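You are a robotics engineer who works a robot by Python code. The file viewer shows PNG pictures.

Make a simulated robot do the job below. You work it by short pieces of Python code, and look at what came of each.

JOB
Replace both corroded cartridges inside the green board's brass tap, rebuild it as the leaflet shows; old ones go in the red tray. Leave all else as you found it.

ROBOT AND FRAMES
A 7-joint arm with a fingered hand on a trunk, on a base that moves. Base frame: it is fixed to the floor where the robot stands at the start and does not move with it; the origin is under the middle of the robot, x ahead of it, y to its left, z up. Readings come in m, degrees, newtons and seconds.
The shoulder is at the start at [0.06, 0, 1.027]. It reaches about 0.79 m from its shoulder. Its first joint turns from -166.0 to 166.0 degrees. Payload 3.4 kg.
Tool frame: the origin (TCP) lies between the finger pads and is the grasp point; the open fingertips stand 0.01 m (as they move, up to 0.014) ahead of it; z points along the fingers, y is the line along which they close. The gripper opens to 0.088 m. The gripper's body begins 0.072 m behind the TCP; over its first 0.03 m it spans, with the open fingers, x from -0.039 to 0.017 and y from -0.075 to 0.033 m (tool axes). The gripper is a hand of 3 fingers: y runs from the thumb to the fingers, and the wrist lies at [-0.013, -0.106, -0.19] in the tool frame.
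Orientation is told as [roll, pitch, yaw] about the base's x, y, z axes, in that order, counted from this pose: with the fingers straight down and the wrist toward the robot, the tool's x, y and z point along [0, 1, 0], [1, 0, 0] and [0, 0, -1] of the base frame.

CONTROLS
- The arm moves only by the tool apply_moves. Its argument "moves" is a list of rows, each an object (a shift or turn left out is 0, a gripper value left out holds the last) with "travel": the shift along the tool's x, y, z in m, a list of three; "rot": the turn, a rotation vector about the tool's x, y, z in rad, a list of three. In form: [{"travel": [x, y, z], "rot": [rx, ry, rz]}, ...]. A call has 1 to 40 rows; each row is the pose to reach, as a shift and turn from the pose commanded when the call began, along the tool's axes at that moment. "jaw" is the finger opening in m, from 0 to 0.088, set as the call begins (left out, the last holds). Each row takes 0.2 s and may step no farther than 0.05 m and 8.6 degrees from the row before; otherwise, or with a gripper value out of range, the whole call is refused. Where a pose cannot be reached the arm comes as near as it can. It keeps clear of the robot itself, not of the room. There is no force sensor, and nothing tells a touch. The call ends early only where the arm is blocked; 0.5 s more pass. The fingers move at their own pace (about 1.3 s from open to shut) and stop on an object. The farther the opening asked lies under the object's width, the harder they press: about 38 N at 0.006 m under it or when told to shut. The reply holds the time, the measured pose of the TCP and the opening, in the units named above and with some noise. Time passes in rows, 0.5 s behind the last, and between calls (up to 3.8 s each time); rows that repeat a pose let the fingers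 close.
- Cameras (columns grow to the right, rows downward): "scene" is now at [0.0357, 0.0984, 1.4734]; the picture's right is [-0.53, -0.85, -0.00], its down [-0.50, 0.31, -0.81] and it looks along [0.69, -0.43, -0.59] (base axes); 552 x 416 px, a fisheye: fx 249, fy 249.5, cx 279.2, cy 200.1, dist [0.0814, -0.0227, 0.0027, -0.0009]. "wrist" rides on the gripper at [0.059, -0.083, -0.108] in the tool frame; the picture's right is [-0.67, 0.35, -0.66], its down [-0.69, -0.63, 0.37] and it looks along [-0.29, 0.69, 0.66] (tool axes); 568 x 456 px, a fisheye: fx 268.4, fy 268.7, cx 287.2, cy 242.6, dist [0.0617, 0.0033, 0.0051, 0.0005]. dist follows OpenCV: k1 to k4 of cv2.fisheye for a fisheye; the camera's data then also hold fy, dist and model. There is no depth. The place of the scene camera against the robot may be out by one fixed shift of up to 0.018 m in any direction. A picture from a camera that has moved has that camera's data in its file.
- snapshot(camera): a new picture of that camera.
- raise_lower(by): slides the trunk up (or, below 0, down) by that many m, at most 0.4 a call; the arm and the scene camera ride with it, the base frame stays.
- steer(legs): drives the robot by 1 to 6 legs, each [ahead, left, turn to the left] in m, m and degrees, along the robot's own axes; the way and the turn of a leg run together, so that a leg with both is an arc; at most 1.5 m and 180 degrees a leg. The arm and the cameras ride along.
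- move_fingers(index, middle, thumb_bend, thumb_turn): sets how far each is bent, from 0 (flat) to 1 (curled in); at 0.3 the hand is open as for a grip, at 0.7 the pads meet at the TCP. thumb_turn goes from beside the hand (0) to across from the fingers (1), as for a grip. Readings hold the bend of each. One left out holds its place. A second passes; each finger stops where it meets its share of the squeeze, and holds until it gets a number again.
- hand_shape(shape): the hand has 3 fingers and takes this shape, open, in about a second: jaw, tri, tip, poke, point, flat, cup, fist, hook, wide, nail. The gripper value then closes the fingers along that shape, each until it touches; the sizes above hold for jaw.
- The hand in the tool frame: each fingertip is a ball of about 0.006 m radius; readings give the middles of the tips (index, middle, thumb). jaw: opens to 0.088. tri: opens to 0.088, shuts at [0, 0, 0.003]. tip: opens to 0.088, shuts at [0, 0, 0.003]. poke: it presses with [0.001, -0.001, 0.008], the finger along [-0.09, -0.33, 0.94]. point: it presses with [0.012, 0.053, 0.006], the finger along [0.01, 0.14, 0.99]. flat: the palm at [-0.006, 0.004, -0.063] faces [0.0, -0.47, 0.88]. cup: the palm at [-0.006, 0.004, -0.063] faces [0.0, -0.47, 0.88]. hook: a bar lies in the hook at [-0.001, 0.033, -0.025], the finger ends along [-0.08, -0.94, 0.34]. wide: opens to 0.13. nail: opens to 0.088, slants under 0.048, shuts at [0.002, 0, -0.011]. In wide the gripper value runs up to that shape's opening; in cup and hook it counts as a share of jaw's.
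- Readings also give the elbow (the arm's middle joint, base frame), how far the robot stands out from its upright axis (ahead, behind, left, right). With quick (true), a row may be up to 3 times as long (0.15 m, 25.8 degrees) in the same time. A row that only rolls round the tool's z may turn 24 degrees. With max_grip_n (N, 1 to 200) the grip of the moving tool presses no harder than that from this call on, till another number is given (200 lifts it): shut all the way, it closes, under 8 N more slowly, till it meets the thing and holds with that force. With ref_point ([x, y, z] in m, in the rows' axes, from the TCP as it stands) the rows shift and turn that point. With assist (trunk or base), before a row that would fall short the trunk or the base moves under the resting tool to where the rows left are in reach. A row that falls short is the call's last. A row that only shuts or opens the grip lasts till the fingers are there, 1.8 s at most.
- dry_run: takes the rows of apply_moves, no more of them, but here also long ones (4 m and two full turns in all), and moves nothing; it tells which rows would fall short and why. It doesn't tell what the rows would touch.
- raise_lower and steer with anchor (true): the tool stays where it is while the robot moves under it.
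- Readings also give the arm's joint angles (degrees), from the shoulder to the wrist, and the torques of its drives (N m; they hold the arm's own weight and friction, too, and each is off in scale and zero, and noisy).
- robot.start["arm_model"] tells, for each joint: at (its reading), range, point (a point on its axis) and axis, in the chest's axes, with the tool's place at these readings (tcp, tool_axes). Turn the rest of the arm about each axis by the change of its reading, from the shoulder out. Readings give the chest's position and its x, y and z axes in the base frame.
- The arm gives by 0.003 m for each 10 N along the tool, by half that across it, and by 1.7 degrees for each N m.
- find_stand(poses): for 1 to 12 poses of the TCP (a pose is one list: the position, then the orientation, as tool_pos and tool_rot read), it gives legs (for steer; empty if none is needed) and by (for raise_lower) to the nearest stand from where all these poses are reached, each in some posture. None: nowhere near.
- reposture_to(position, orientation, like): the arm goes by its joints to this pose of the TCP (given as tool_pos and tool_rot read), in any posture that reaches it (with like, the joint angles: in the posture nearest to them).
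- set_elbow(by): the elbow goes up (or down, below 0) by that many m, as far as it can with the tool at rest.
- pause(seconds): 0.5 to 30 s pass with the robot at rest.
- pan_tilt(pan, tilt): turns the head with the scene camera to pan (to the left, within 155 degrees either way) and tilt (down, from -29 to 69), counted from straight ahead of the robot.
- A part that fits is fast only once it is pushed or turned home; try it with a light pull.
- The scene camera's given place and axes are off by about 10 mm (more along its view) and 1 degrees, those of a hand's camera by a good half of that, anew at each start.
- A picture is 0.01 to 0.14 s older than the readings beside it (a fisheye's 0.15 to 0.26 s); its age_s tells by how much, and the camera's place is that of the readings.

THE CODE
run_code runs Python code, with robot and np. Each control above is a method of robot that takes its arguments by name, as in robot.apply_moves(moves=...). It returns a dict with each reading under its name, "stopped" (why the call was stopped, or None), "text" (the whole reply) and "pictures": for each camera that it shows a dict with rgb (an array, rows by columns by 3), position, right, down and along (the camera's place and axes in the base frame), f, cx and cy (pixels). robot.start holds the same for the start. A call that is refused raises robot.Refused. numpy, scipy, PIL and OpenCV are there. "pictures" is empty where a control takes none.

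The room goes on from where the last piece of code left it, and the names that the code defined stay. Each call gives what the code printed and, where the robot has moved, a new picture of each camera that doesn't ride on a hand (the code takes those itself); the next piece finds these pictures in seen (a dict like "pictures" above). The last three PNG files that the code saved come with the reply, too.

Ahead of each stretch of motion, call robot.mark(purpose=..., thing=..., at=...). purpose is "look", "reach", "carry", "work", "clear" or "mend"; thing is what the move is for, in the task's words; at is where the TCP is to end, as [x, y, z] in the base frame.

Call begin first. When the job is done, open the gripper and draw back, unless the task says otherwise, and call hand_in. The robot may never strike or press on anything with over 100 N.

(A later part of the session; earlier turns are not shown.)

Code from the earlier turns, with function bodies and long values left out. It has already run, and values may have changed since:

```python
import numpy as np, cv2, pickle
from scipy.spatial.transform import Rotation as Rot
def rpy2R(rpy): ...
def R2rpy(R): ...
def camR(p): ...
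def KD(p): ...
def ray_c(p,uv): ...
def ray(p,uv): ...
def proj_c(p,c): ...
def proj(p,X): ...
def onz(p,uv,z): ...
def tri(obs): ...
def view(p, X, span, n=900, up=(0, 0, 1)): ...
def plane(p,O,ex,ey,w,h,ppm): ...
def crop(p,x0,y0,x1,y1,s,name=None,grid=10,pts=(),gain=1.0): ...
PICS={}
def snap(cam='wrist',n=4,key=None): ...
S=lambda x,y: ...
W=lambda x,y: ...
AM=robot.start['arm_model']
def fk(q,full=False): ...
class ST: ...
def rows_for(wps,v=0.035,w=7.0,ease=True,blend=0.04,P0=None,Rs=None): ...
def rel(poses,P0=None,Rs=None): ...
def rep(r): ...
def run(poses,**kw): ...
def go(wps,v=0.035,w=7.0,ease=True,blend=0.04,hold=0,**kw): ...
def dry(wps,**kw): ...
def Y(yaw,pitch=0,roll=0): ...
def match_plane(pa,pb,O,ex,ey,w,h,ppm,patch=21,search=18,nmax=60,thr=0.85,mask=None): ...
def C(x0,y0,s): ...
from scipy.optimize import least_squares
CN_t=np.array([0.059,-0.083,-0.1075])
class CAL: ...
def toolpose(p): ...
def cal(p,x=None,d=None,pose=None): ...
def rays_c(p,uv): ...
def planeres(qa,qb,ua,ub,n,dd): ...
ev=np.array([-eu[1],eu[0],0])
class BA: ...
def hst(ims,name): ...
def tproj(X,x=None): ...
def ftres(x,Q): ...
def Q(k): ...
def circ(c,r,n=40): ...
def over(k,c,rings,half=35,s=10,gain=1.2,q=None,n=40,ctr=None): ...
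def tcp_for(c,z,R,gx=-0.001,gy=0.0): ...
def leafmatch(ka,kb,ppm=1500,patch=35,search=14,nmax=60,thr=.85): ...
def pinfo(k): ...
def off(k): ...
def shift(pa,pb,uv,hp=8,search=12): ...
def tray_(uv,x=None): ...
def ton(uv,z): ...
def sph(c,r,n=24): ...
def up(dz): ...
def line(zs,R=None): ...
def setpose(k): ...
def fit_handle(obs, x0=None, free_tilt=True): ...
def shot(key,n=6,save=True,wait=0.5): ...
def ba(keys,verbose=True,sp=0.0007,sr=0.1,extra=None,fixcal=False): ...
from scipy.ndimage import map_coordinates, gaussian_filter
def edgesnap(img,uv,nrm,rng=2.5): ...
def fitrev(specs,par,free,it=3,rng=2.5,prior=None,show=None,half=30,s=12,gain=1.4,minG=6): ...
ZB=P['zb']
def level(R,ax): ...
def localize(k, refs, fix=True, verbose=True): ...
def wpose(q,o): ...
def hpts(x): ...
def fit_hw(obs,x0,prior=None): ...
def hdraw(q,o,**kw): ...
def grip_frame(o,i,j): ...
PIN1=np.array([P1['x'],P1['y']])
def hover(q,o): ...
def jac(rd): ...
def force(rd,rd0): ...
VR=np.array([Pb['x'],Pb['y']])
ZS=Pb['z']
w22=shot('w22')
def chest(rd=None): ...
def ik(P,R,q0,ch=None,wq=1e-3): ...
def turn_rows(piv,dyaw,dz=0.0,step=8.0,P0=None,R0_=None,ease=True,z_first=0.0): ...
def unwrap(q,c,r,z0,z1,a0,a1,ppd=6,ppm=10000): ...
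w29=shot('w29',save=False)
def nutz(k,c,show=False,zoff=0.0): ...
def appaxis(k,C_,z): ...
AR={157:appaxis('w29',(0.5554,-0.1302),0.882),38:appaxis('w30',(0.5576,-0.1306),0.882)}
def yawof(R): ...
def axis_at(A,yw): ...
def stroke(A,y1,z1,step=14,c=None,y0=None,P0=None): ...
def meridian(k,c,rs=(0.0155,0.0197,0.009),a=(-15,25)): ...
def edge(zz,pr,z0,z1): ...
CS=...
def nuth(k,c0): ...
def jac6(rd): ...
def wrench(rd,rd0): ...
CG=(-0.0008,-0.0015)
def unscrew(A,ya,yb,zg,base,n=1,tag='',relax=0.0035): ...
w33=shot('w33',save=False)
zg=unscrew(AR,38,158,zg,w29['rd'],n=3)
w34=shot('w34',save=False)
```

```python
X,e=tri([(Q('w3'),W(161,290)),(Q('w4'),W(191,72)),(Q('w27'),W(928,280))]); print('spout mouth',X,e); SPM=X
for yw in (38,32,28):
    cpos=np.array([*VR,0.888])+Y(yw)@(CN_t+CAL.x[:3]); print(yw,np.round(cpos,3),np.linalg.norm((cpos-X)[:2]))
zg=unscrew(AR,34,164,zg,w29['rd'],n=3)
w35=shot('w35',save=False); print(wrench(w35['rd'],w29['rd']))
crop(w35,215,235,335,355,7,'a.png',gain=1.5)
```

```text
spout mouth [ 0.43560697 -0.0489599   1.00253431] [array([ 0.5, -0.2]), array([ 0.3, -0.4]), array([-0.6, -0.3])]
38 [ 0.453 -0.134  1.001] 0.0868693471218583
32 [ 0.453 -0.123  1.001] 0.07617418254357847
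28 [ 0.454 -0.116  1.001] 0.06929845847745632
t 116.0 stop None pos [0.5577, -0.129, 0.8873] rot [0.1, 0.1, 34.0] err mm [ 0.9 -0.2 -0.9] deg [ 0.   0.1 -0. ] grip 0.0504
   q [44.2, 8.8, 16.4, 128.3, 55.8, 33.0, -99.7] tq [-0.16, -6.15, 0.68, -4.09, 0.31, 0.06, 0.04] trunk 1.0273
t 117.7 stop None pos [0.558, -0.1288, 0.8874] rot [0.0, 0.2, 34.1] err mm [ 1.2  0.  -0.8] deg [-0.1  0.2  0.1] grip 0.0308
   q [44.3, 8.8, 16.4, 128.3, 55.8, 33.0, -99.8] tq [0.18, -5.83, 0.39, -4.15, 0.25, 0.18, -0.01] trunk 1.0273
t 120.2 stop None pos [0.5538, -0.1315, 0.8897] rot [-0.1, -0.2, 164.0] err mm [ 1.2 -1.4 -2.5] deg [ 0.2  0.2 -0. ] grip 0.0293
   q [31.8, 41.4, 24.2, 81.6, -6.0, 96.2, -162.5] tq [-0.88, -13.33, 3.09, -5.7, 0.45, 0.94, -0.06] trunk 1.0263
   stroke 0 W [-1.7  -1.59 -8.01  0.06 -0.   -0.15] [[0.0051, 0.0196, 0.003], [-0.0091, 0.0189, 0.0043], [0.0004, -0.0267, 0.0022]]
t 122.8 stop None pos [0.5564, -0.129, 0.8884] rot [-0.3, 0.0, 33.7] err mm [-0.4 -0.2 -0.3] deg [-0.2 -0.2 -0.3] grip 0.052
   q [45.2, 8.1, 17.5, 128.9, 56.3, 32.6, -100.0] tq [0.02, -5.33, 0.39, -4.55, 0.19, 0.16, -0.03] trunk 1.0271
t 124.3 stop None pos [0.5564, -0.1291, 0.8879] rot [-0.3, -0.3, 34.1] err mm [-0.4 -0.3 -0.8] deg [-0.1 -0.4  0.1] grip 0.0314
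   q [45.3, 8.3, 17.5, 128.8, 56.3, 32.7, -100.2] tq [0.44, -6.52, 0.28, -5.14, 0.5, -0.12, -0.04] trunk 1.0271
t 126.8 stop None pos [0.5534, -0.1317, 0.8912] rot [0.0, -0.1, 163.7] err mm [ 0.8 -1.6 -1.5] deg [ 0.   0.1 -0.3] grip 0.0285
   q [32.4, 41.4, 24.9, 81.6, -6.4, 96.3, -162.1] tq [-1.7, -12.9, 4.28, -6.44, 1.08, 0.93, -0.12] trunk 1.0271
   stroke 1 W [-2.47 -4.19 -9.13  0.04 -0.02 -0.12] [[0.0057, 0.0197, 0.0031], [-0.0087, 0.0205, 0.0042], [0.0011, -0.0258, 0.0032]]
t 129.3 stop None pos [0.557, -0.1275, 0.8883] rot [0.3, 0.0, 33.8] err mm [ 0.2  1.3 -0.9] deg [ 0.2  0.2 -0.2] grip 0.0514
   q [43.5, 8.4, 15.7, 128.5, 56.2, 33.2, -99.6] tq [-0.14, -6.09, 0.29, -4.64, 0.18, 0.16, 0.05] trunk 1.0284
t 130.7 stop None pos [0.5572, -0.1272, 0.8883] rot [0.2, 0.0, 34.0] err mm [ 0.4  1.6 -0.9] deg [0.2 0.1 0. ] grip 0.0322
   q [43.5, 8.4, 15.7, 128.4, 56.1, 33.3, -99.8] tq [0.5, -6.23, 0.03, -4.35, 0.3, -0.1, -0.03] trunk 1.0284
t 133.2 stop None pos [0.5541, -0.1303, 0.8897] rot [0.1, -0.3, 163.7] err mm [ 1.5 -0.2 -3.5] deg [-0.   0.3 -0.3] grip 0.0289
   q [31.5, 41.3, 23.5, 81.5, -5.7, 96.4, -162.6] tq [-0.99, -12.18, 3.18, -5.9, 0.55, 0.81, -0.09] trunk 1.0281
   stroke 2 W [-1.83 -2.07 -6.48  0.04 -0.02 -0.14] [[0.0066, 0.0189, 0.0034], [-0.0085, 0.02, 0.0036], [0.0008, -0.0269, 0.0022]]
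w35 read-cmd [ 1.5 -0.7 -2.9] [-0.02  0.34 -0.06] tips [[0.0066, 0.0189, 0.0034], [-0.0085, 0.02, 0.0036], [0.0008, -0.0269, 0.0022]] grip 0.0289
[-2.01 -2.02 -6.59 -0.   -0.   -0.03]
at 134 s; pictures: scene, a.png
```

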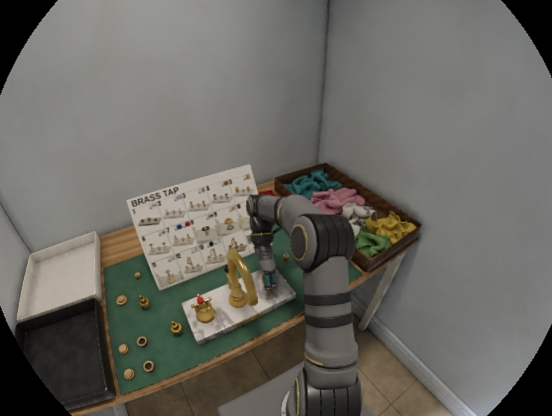

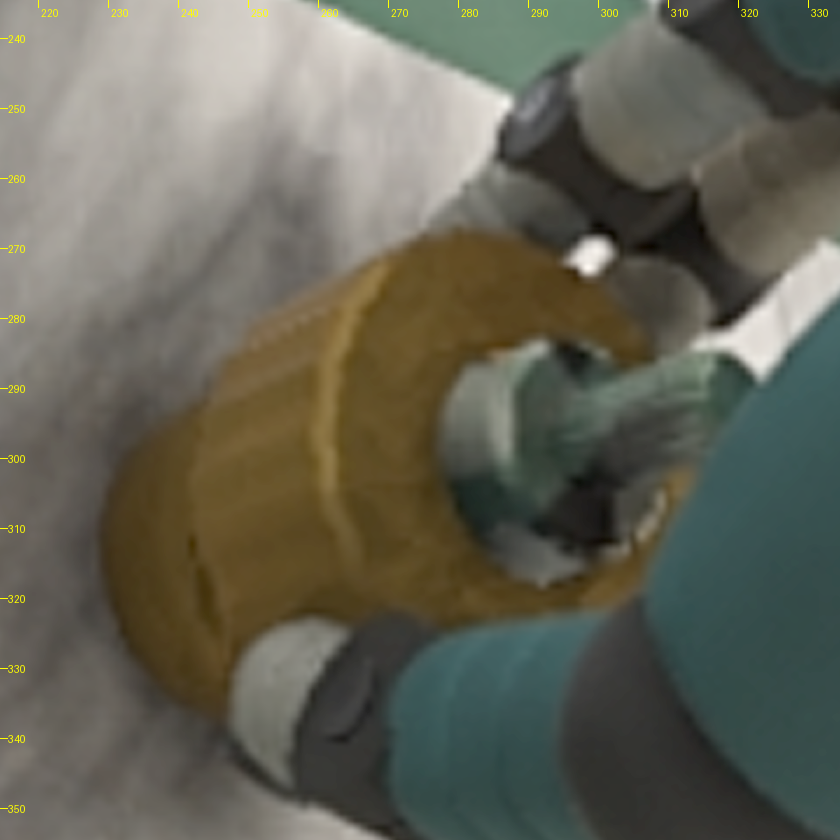

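```python
def nuth(k,c0,lo=0.871,hi=0.886):
    import io,contextlib
    with contextlib.redirect_stdout(io.StringIO()):
        q=Q(k); a=fitrev([(q,'rb',ZS,(-40,25)),(q,0.009,0.902,(-100,-60)),(q,0.0035,0.918,(-170,-90))],dict(x=c0[0],y=c0[1],rb=0.0155),['x','y'],rng=3)
    c_=(a['x'],a['y']); res=[]
    for aa in ((-35,-15),(-20,5),(0,20)):
        zz,(pb,pn,pk)=meridian(k,c_,a=aa)
        zb=edge(zz,pb,0.852,0.859); z1=edge(zz,pn,lo,hi); z4=edge(zz,pk,0.901,0.907)
        m=(zz>0.886)&(zz<0.903); zt=zz[m][gaussian_filter(pn[:,0],3)[m].argmax()]
        res.append([z1-zb,zt-zb,z4-zb])
    print(k,np.round(c_,4),'bottom,rim,neck',np.round(np.array(res).T*1e3,1).tolist())
for k in ('w29','w34','w35'): nuth(k,(0.5565,-0.1312))
zg=unscrew(AR,34,164,zg,w29['rd'],n=2)
w36=shot('w36',save=False); print(wrench(w36['rd'],w29['rd'])); nuth('w36',(0.5565,-0.1312))
crop(w36,215,235,335,355,7,'a.png',gain=1.5)
```

```text
w29 [ 0.5554 -0.1303] bottom,rim,neck [[18.6, 18.4, 18.3], [36.8, 36.6, 36.5], [49.7, 49.6, 46.2]]
w34 [ 0.556  -0.1313] bottom,rim,neck [[21.5, 21.2, 21.2], [39.4, 39.3, 39.2], [49.6, 49.4, 46.9]]
w35 [ 0.5568 -0.1301] bottom,rim,neck [[23.0, 22.6, 22.7], [41.2, 40.8, 30.4], [49.4, 49.0, 46.9]]
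t 136.2 stop None pos [0.5572, -0.128, 0.8893] rot [0.1, -0.1, 33.7] err mm [ 0.4  0.8 -0.4] deg [ 0.1 -0.  -0.3] grip 0.0505
   q [44.5, 8.3, 16.7, 128.4, 55.8, 33.1, -99.3] tq [-0.2, -6.21, 0.58, -4.03, 0.34, 0.05, 0.04] trunk 1.0273
t 137.7 stop None pos [0.5575, -0.128, 0.8891] rot [0.2, 0.0, 33.9] err mm [ 0.7  0.8 -0.6] deg [ 0.2  0.1 -0.1] grip 0.0327
   q [44.5, 8.4, 16.7, 128.4, 55.8, 33.2, -99.5] tq [0.12, -5.65, 0.49, -4.37, 0.28, 0.16, -0.01] trunk 1.0273
t 140.3 stop None pos [0.554, -0.1315, 0.8913] rot [0.0, -0.1, 164.0] err mm [ 1.4 -1.4 -2.4] deg [ 0.   0.1 -0. ] grip 0.0286
   q [32.2, 41.2, 24.5, 81.8, -6.1, 96.3, -162.4] tq [-1.51, -13.08, 3.53, -5.6, 0.83, 0.64, -0.1] trunk 1.0277
   stroke 0 W [-2.5  -3.26 -6.93  0.05  0.   -0.1 ] [[0.0053, 0.019, 0.0034], [-0.0101, 0.0192, 0.0028], [0.0009, -0.0258, 0.0031]]
t 142.9 stop None pos [0.5574, -0.1286, 0.8901] rot [0.1, 0.1, 33.9] err mm [ 0.6  0.2 -0.1] deg [ 0.   0.1 -0.1] grip 0.0504
   q [45.4, 8.3, 17.6, 128.4, 55.5, 33.1, -99.0] tq [-0.38, -5.85, 0.64, -4.19, 0.31, 0.04, 0.04] trunk 1.0277
t 144.4 stop None pos [0.5577, -0.1281, 0.8897] rot [0.1, 0.2, 33.9] err mm [ 0.9  0.7 -0.5] deg [-0.   0.2 -0.1] grip 0.0324
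   q [45.3, 8.5, 17.6, 128.3, 55.4, 33.1, -99.2] tq [0.15, -6.11, 0.09, -4.5, 0.13, 0.11, 0.06] trunk 1.0277
t 146.9 stop None pos [0.5536, -0.1288, 0.894] rot [-0.3, 0.2, 163.9] err mm [ 1.   1.3 -0.2] deg [ 0.2 -0.3 -0.1] grip 0.0286
   q [32.6, 40.9, 25.4, 81.8, -6.4, 96.3, -162.1] tq [-0.86, -10.63, 2.75, -4.18, 0.39, 0.1, -0.11] trunk 1.0278
   stroke 1 W [-1.64 -1.99 -0.21  0.05  0.01 -0.11] [[0.0055, 0.019, 0.0047], [-0.0101, 0.0193, 0.0026], [-0.0007, -0.0262, 0.0023]]
FREE?
w36 read-cmd [1.5 0.7 0.4] [ 0.08 -0.37 -0.09] tips [[0.0055, 0.019, 0.0047], [-0.0101, 0.0193, 0.0026], [-0.0007, -0.0262, 0.0023]] grip 0.0286
[-1.42 -2.22 -0.03 -0.    0.   -0.01]
w36 [ 0.557  -0.1296] bottom,rim,neck [[18.5, 29.1, 25.6], [48.7, 47.7, 47.6], [51.1, 49.9, 47.1]]
at 147 s; pictures: scene, a.png
```

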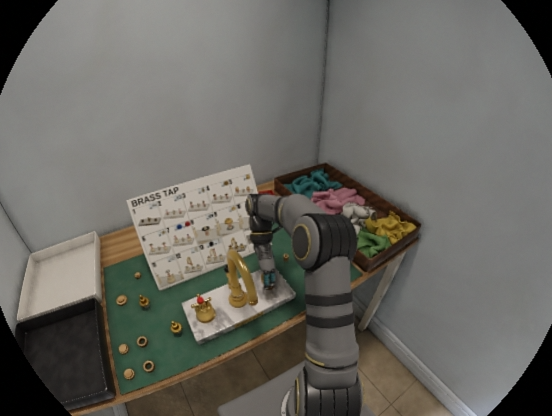

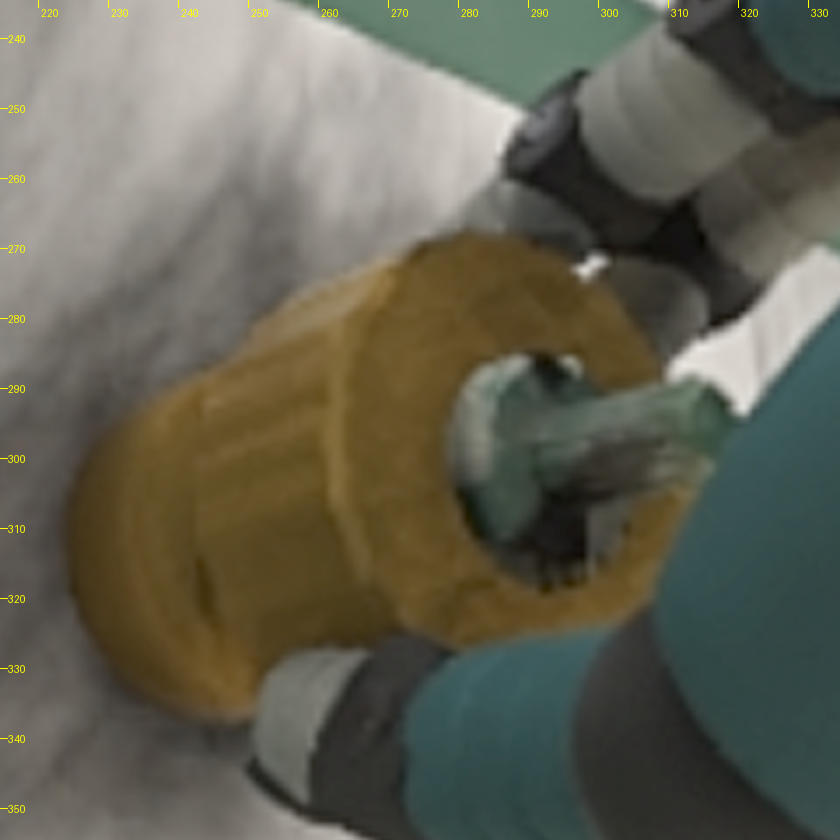

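```python
NUT_R=np.array([0.595,-0.250]); R=Y(53); OFF=np.array([0.0015,-0.0005,0.0005])
T=tcp_for(NUT_R,ZB+0.0095,R,gx=-0.001,gy=-0.003)-OFF
robot.mark(purpose='carry',thing='right nut',at=[float(v) for v in T])
ps=line([0.003,0.009,0.018,0.030])
P0=ps[-1][0]
ps+=rows_for([(ST.P+[0,0,0.046],ST.R),(np.array([0.575,-0.19,0.935]),Y(120)),(T+[0,0,0.05],Y(65)),(T+[0,0,0.008],R)],v=0.025,w=8,P0=P0,Rs=ST.R,blend=0.02)
r=run(ps)
w37=shot('w37'); q37=localize('w37',['w9','w2'])
u=proj(q37,[*VR,0.885]).round()
hst([crop(w37,u[0]-40,u[1]-40,u[0]+40,u[1]+40,10,gain=1.3),crop(w37,230,250,330,350,8,gain=1.4)],'a.png')
```

```text
t 152.2 stop None pos [0.5949, -0.2462, 0.8447] rot [0.1, -0.2, 52.9] err mm [ 0.4  0.3 -0.5] deg [ 0.2 -0.  -0.1] grip 0.0286
   q [52.9, 36.3, 12.4, 96.9, 38.6, 52.9, -113.2] tq [0.0, -9.78, 1.13, -4.54, 0.41, 0.2, 0.05] trunk 1.0278
w37 read-cmd [ 0.4 -0.  -0.1] [ 0.16 -0.06 -0.02] tips [[0.0055, 0.019, 0.0047], [-0.0102, 0.0186, 0.0027], [0.0013, -0.026, 0.0018]] grip 0.0285
w37 n [60, 60] d [ 0.7  0.6 -0. ] [-0.01  0.04 -0.01] off [ 1.   0.6 -0.1] rms 0.06
at 153 s; pictures: scene, w.png, a.png
```

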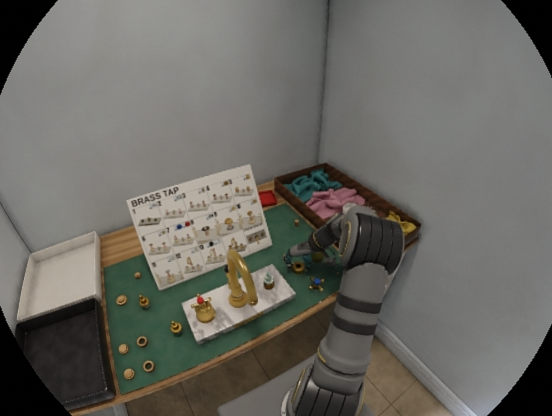

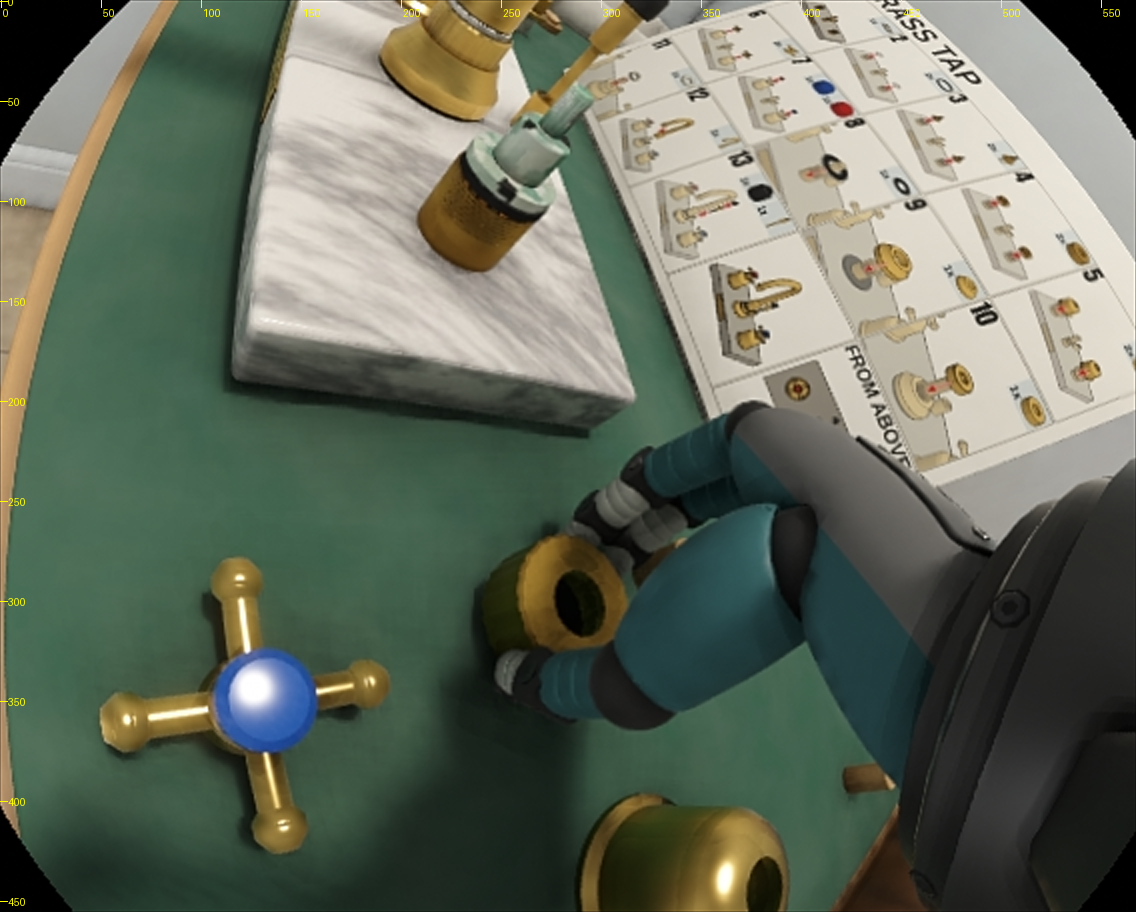

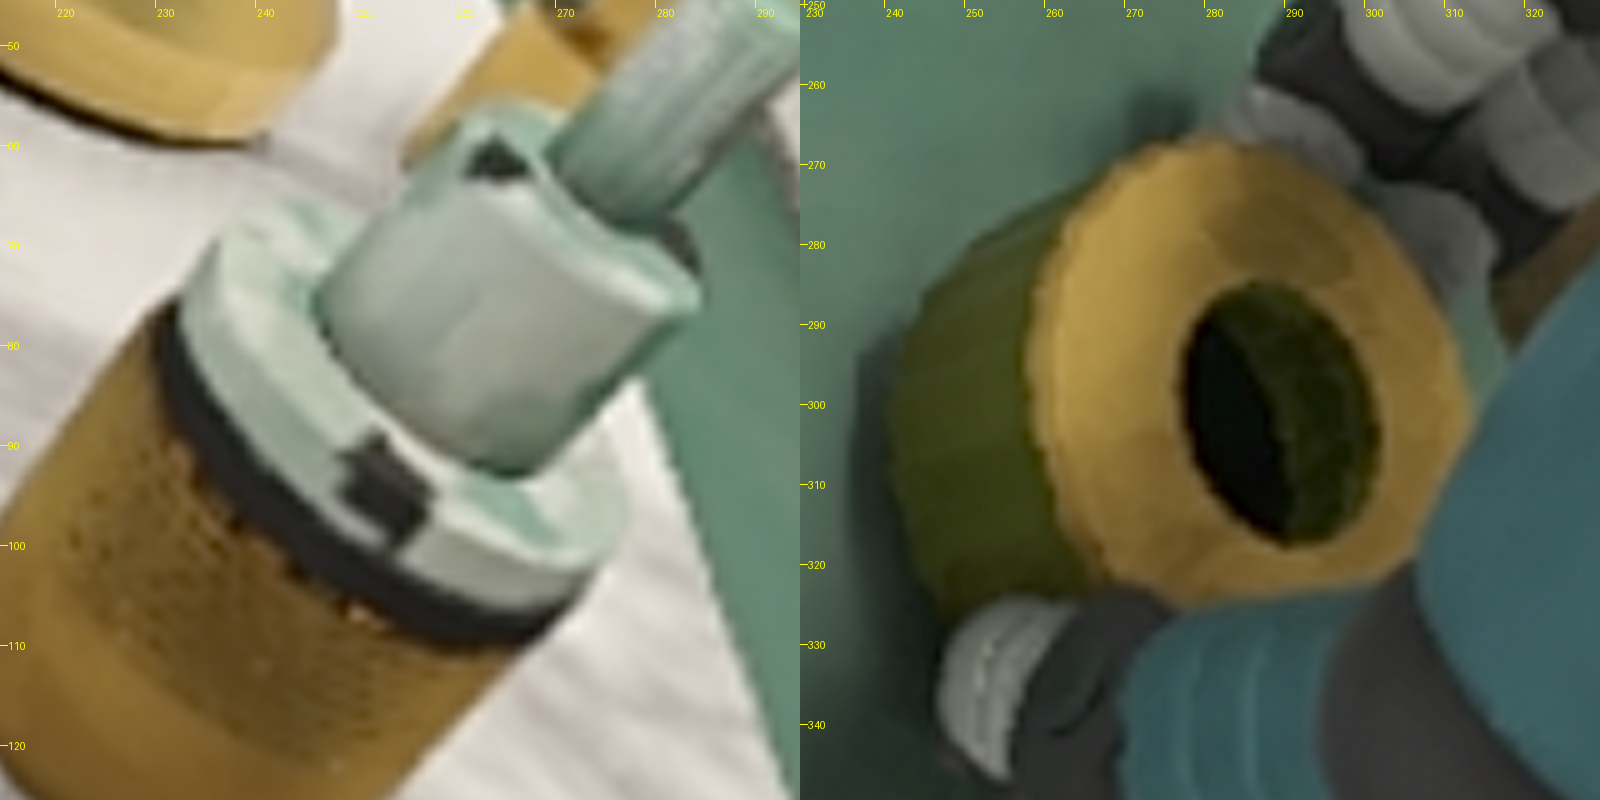

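```python
c0=q37['tP']+q37['tR']@np.array([-0.001,-0.003,0.0])
def nutspec(q): return [(q,0.0197,'z0-0.0180',(-75,20)),(q,0.0197,'z0-0.001',(-60,50)),(q,0.0197,'z0-0.001',(-170,-95)),(q,0.0095,'z0',(0,350))]
Pn=fitrev(nutspec(q37),dict(x=c0[0],y=c0[1],z0=c0[2]+0.009),['x','y','z0','tx','ty'],show='a.png',half=50,s=9,rng=3.5,it=4,prior={'tx':(0,0.1),'ty':(0,0.1)})
print('tool',q37['tP'],'bottom',Pn['z0']-0.0185)
sp=[(q37,'rb',ZS,(-60,60)),(q37,'rb',(0.858,0.864),1),(q37,'rb',(0.858,0.864),-1),(q37,'rw','zw0',(-60,60)),(q37,'rw','zw1',(-60,60)),(q37,'rn','zf',(-60,60)),(q37,'rn',(0.890,0.900),-1),(q37,'rn',(0.893,0.900),1),(q37,'rs',(0.906,0.916),1),(q37,'rs',(0.908,0.916),-1)]
Pc=fitrev(sp,dict(x=VR[0],y=VR[1],rb=0.0155,rw=0.0155,zw0=0.8785,zw1=0.8815,rn=0.009,zf=0.886,rs=0.0035),['x','y','rb','zw0','zw1','rn','zf','rs'],show='b.png',half=55,s=8,rng=3)
```

```text
{'x': '0.5945+-0.47', 'y': '-0.2487+-0.14', 'z0': '0.8519+-0.51', 'tx': '0.0283+-7.53', 'ty': '-0.0162+-11.49'} rms 0.63
tool [ 0.59552315 -0.24593345  0.84508478] bottom 0.8334399138731359
{'x': '0.5579+-0.07', 'y': '-0.1306+-0.13', 'rb': '0.0159+-0.06', 'zw0': '0.8791+-0.13', 'zw1': '0.8839+-0.10', 'rn': '0.0089+-0.07', 'zf': '0.8879+-0.10', 'rs': '0.0038+-0.08'} rms 0.62
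at 153 s; pictures: a.png, b.png
```

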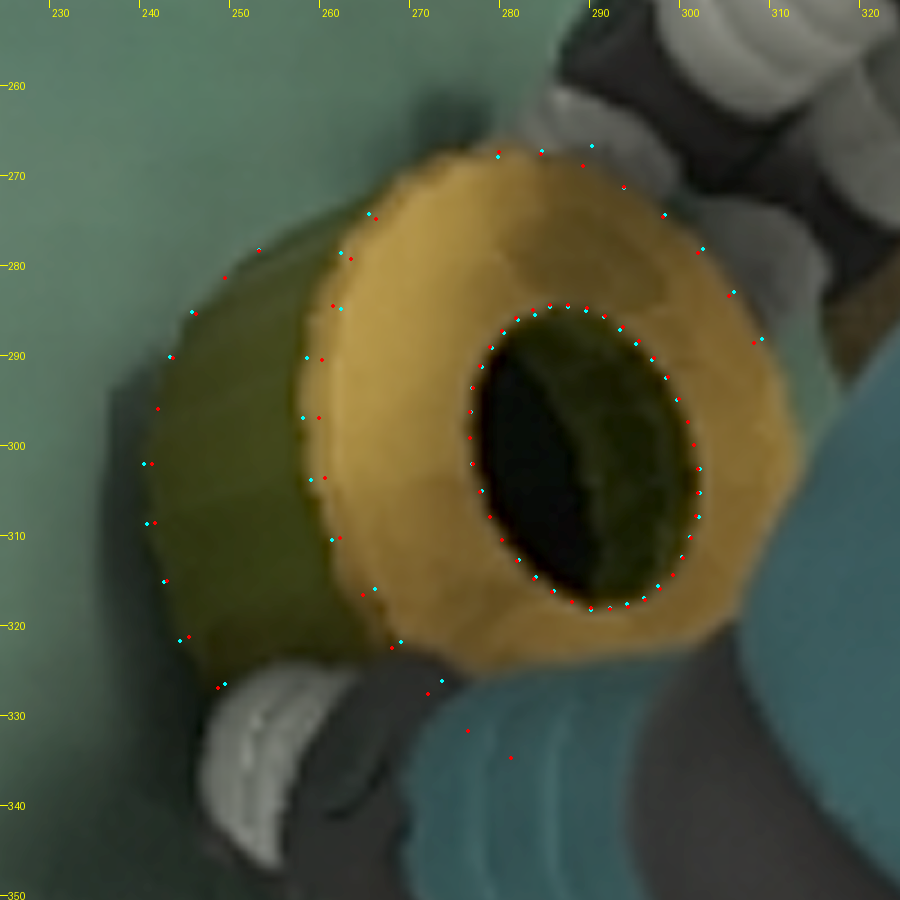

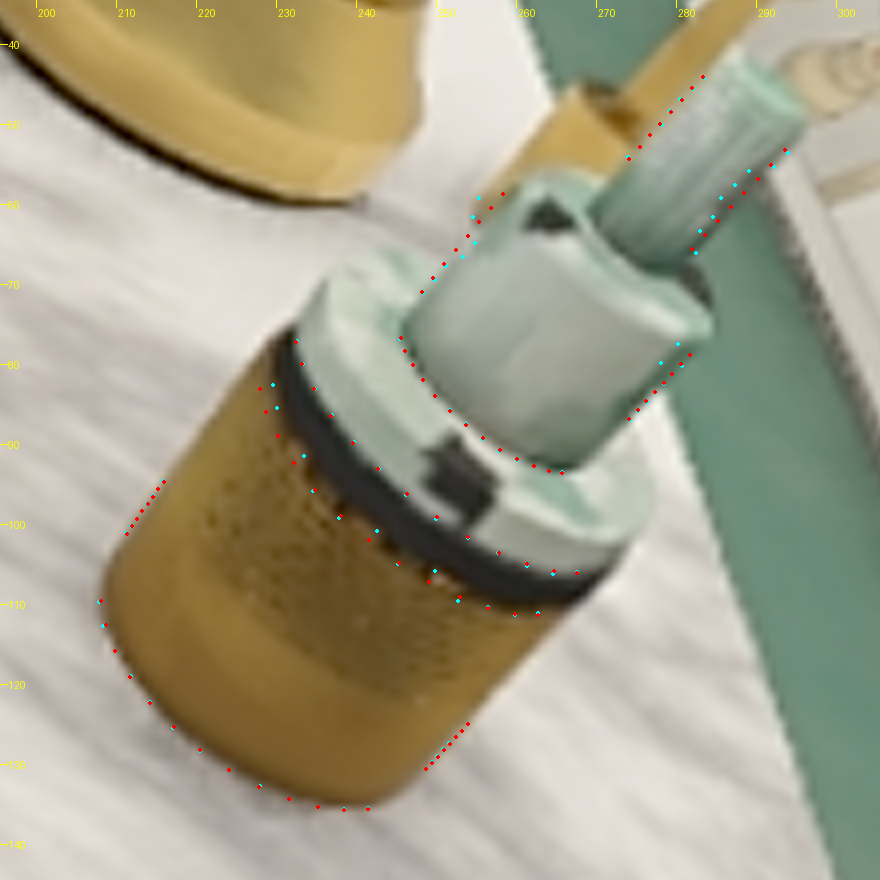

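```python
r=run(line([-0.0025,-0.005,-0.0065]))
print(wrench(r,w37['rd']))
NR_rest=(ST.P.copy(),ST.R.copy())
# left valve from earlier views
VL0=VR+0.2*ev
ks=('w3','w4','w6','w19','w23')
Pl=fitrev([(Q(k),0.0279,ZS,(-70,70)) for k in ks]+[(Q(k),0.0239,(0.868,0.885),s_) for k in ks for s_ in (1,-1)],dict(x=VL0[0],y=VL0[1]),['x','y'],show='a.png',half=36,s=5,rng=5,it=4)
VL=np.array([Pl['x'],Pl['y']]); print(VL,np.linalg.norm(VL-VR),np.degrees(np.arctan2(*(VL-VR)[::-1])))
oL=hpts(np.array([*VL,0.9177,0,0,np.radians(8.2)]))
hst([hdraw(Q('w19'),oL),hdraw(Q('w23'),oL)],'b.png')
```

```text
t 153.7 stop None pos [0.5953, -0.2449, 0.8382] rot [0.1, -0.1, 53.1] err mm [ 0.8  1.6 -0.5] deg [0.1 0.  0.1] grip 0.0284
   q [53.0, 37.0, 12.5, 97.0, 38.8, 52.2, -113.8] tq [0.63, -8.72, 0.95, -3.89, 0.1, 0.13, -0.06] trunk 1.0278
[ 0.21  0.57  2.99 -0.04  0.02 -0.03]
Traceback (most recent call last):
  File "code67", line 6, in <module>
    VL0=VR+0.2*ev
        ~~^~~~~~~
ValueError: operands could not be broadcast together with shapes (2,) (3,)
at 154 s; pictures: scene
```

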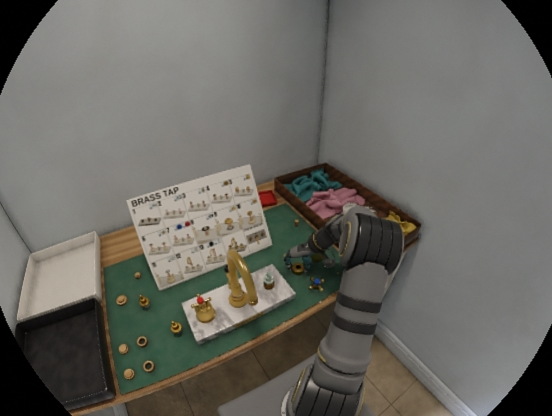

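```python
VL0=VR+0.2*ev[:2]
ks=('w3','w4','w6','w19','w23')
Pl=fitrev([(Q(k),0.0279,ZS,(-70,70)) for k in ks]+[(Q(k),0.0239,(0.868,0.885),s_) for k in ks for s_ in (1,-1)],dict(x=VL0[0],y=VL0[1]),['x','y'],show='a.png',half=36,s=5,rng=5,it=4)
VL=np.array([Pl['x'],Pl['y']]); print(VL,np.linalg.norm(VL-VR),np.degrees(np.arctan2(*(VL-VR)[::-1])))
oL=hpts(np.array([*VL,0.9177,0,0,np.radians(8.2)]))
hst([hdraw(Q('w19'),oL),hdraw(Q('w23'),oL)],'b.png')
q=np.array([0,15,0,110,-30,50,40.])
for yw in (-10,-25,-37,-55,-70,-85,-100,-115,-130,-145,-160):
    q,e,pts=ik([*VL,0.884],Y(yw),q); cpos=np.array([*VL,0.884])+Y(yw)@(CN_t+CAL.x[:3])
    print(yw,np.round(q),round(e,1),np.round(pts[3],2),np.round(pts[5],2),np.round(cpos,3))
```

```text
{'x': '0.5276+-0.04', 'y': '0.0705+-0.07'} rms 0.46
[0.52756795 0.07047346] 0.203295032805912 98.5702022554719
-10 [-17.   5.  11. 134. -65.  30. 101.] 0.0 [ 0.24 -0.06  1.28] [0.42 0.08 1.07] [0.455 0.146 0.997]
-25 [-20.   9.  12. 129. -59.  41. 111.] 0.0 [ 0.25 -0.05  1.28] [0.43 0.1  1.07] [0.477 0.162 0.997]
-37 [-22.  13.  12. 124. -55.  50. 117.] 0.0 [ 0.26 -0.04  1.27] [0.44 0.12 1.07] [0.497 0.171 0.997]
-55 [-23.  19.  12. 116. -47.  62. 127.] 0.0 [ 0.28 -0.03  1.26] [0.46 0.15 1.07] [0.53  0.175 0.997]
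-70 [-24.  23.  11. 108. -41.  71. 134.] 0.0 [ 0.3  -0.01  1.25] [0.48 0.17 1.07] [0.557 0.171 0.997]
-85 [-24.  28.   9. 101. -34.  78. 142.] 0.0 [ 0.31 -0.01  1.24] [0.51 0.17 1.07] [0.582 0.16  0.997]
-100 [-24.  32.   8.  94. -27.  85. 150.] 0.0 [0.33 0.   1.23] [0.53 0.18 1.07] [0.603 0.143 0.997]
-115 [-22.  36.   6.  88. -20.  90. 158.] 0.0 [0.34 0.   1.22] [0.56 0.17 1.07] [0.619 0.121 0.997]
-130 [-21.  39.   5.  83. -13.  94. 167.] 0.0 [0.35 0.   1.21] [0.59 0.16 1.07] [0.63  0.096 0.997]
-145 [-26.  41.  -8.  80.   0.  96. 172.] 0.0 [0.35 0.02 1.2 ] [0.61 0.14 1.07] [0.633 0.069 0.997]
-160 [-39.  46. -33.  79.  20.  99. 172.] 0.0 [0.34 0.05 1.19] [0.62 0.12 1.07] [0.629 0.041 0.997]
at 154 s; pictures: b.png
```

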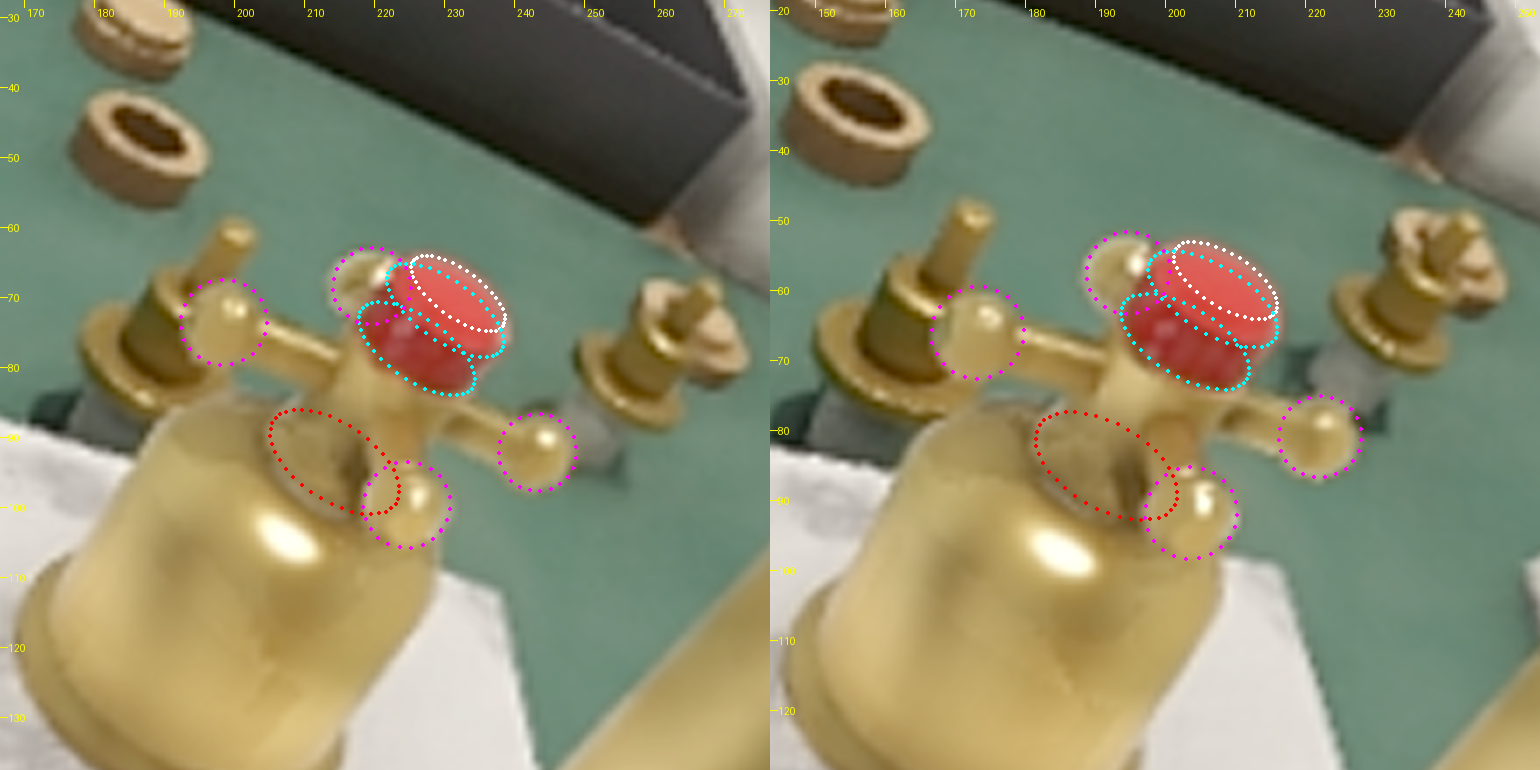

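```python
R=Y(-36.5); OFF=np.array([0.001,0.0,0.0004])
G=tcp_for(VL,0.9177,R,gx=-0.0015,gy=-0.0005)-OFF
wp=[([0.585,-0.215,1.06],Y(35)),([0.565,-0.13,1.135],Y(15)),([0.54,0.03,1.135],Y(-22)),(G+[0,0.008,0.15],R),(G+[0,0,0.045],R)]
dry([(up(0.04),ST.R)]+wp+[(G,R)])
robot.mark(purpose='clear',thing='right nut',at=[float(v) for v in ST.P+[0,0,0.04]])
run(line([0.0005,0.001,0.006,0.018,0.038]),jaw=0.052)
robot.mark(purpose='reach',thing='red handle',at=[float(v) for v in G])
go(wp,v=0.042,jaw=0.038,blend=0.06)
w38=shot('w38'); q38=localize('w38',['w6','w2'])
hdraw(q38,oL).save('a.png')
```

```text
every row is in reach
fingertips at the last pose, as now bent (base frame): [[0.547, 0.065, 0.913], [0.537, 0.054, 0.914], [0.508, 0.088, 0.915]]
t 156.1 stop None pos [0.5954, -0.2455, 0.8775] rot [0.1, 0.0, 53.1] err mm [0.9 1.  0.8] deg [0.1 0.1 0.1] grip 0.0518
   q [52.8, 32.1, 12.2, 96.7, 37.7, 56.4, -110.1] tq [-0.08, -9.12, 0.96, -4.59, 0.31, 0.27, 0.05] trunk 1.0277
t 160.4 stop None pos [0.5289, 0.0737, 0.9627] rot [0.1, -0.4, -36.5] err mm [1.  2.3 0.4] deg [-0.2 -0.4  0. ] grip 0.0385
   q [69.8, -43.8, 84.2, 118.7, 14.1, 47.9, 56.6] tq [-0.39, 4.58, -4.16, -3.58, -0.18, -0.35, 0.02] trunk 1.0267
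w38 read-cmd [1.4 2.6 1.2] [-0.1  -0.33  0.03] tips [[0.0052, 0.0253, 0.0027], [-0.0088, 0.0247, 0.0023], [-0.0002, -0.0261, 0.0016]] grip 0.0385
w38 n [42, 60] d [-0.7  3.2 -0.1] [-0.1   0.06 -0.03] off [0.7 5.7 1.1] rms 0.14
at 161 s; pictures: scene, w.png, a.png
```

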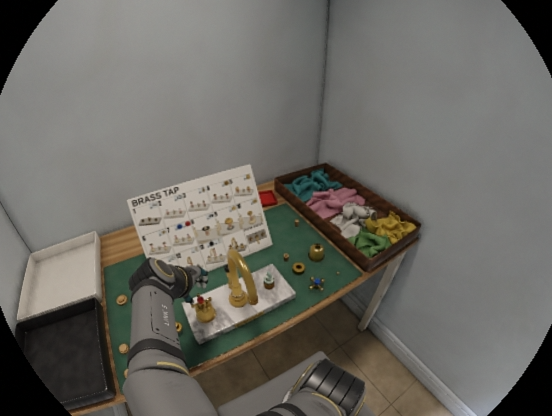

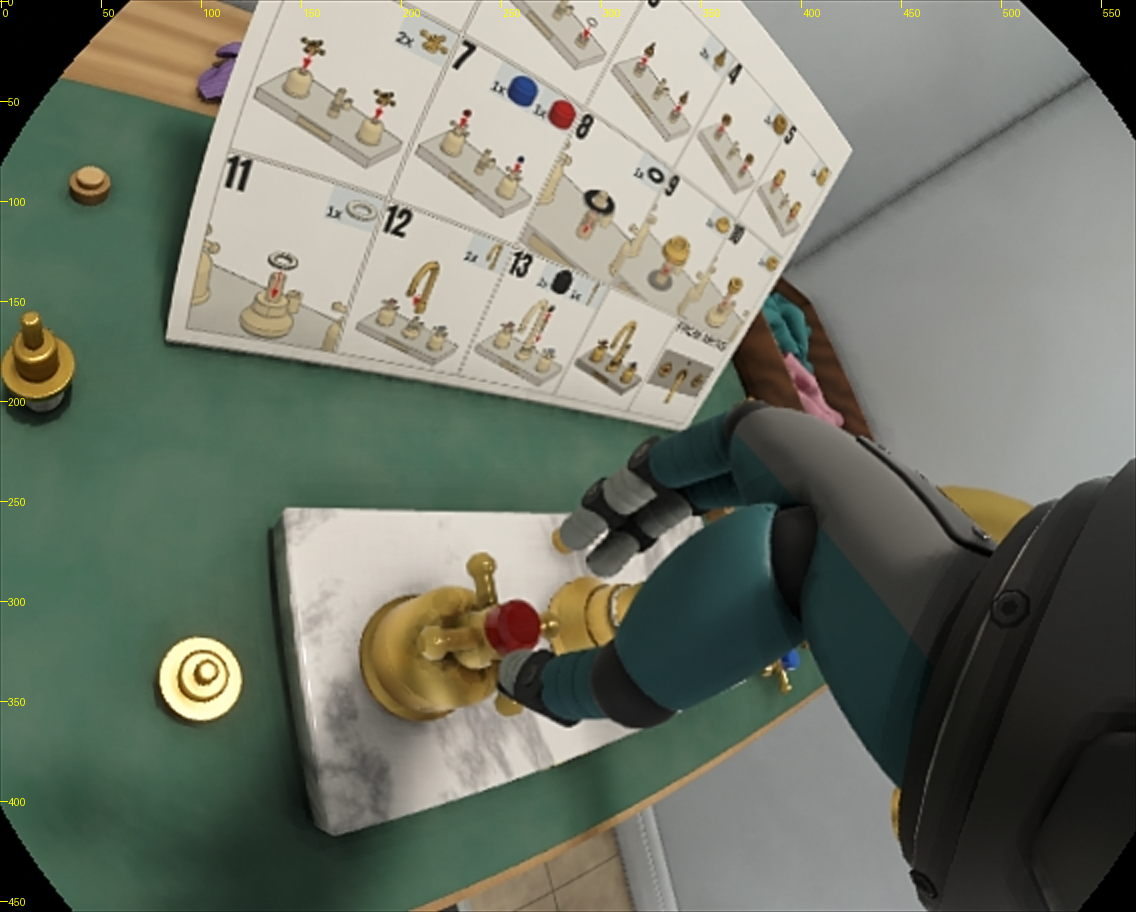

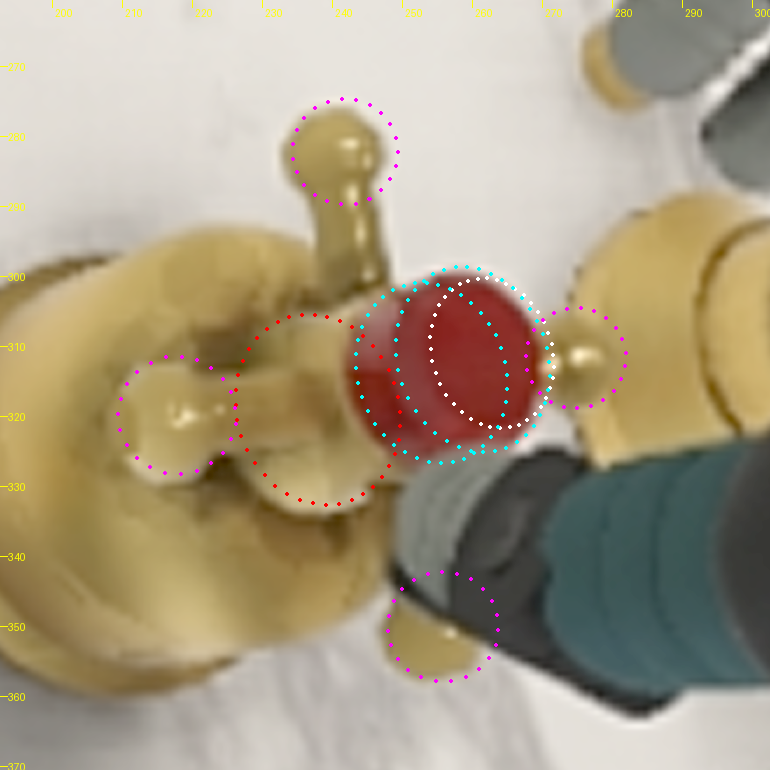

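```python
oB=hpts(np.array([*PIN1,0.8418,0,0,np.radians(9.7)]))
def ballfit(k,X,r=0.0053,skipdir=None):
    q=Q(k); a=X-q['position']; dist=np.linalg.norm(a); a=a/dist; e1=np.cross(a,[0,0,1]); e1/=np.linalg.norm(e1); e2=np.cross(a,e1)
    th=np.linspace(0,2*np.pi,48,endpoint=False); dirs=np.cos(th)[:,None]*e1+np.sin(th)[:,None]*e2
    ok=np.ones(48,bool)
    if skipdir is not None:
        sd=skipdir-(skipdir@a)*a; ns=np.linalg.norm(sd); sd/=ns; ok=abs(dirs@sd)<0.72
    uv0=proj(q,X+r*dirs)[ok]; c0=proj(q,X); nr=uv0-c0; nr/=np.linalg.norm(nr,axis=1)[:,None]; d=np.zeros(3); img=q['rgb'].astype(float)
    for it in range(3):
        uv=uv0+d[:2]+d[2]*nr; t,g=edgesnap(img,uv,nr,2.5 if it==0 else 1.3); e=uv+t[:,None]*nr
        d=least_squares(lambda x:np.append((((uv0+x[:2]+x[2]*nr)-e)*nr).sum(1)*np.clip(g/20,0,1),x[2]*2),d,loss='cauchy',f_scale=0.4).x
    return c0+d[:2]
hst([hdraw(Q(k),oB) for k in ('w22','w29')],'a.png')
hst([crop(w37,40,270,210,435,6)],'b.png')
hst([crop(w29,0,400,70,456,10,gain=1.3),crop(w22,255,155,310,200,10)],'c.png')
```

```text
at 161 s; pictures: a.png, b.png, c.png
```

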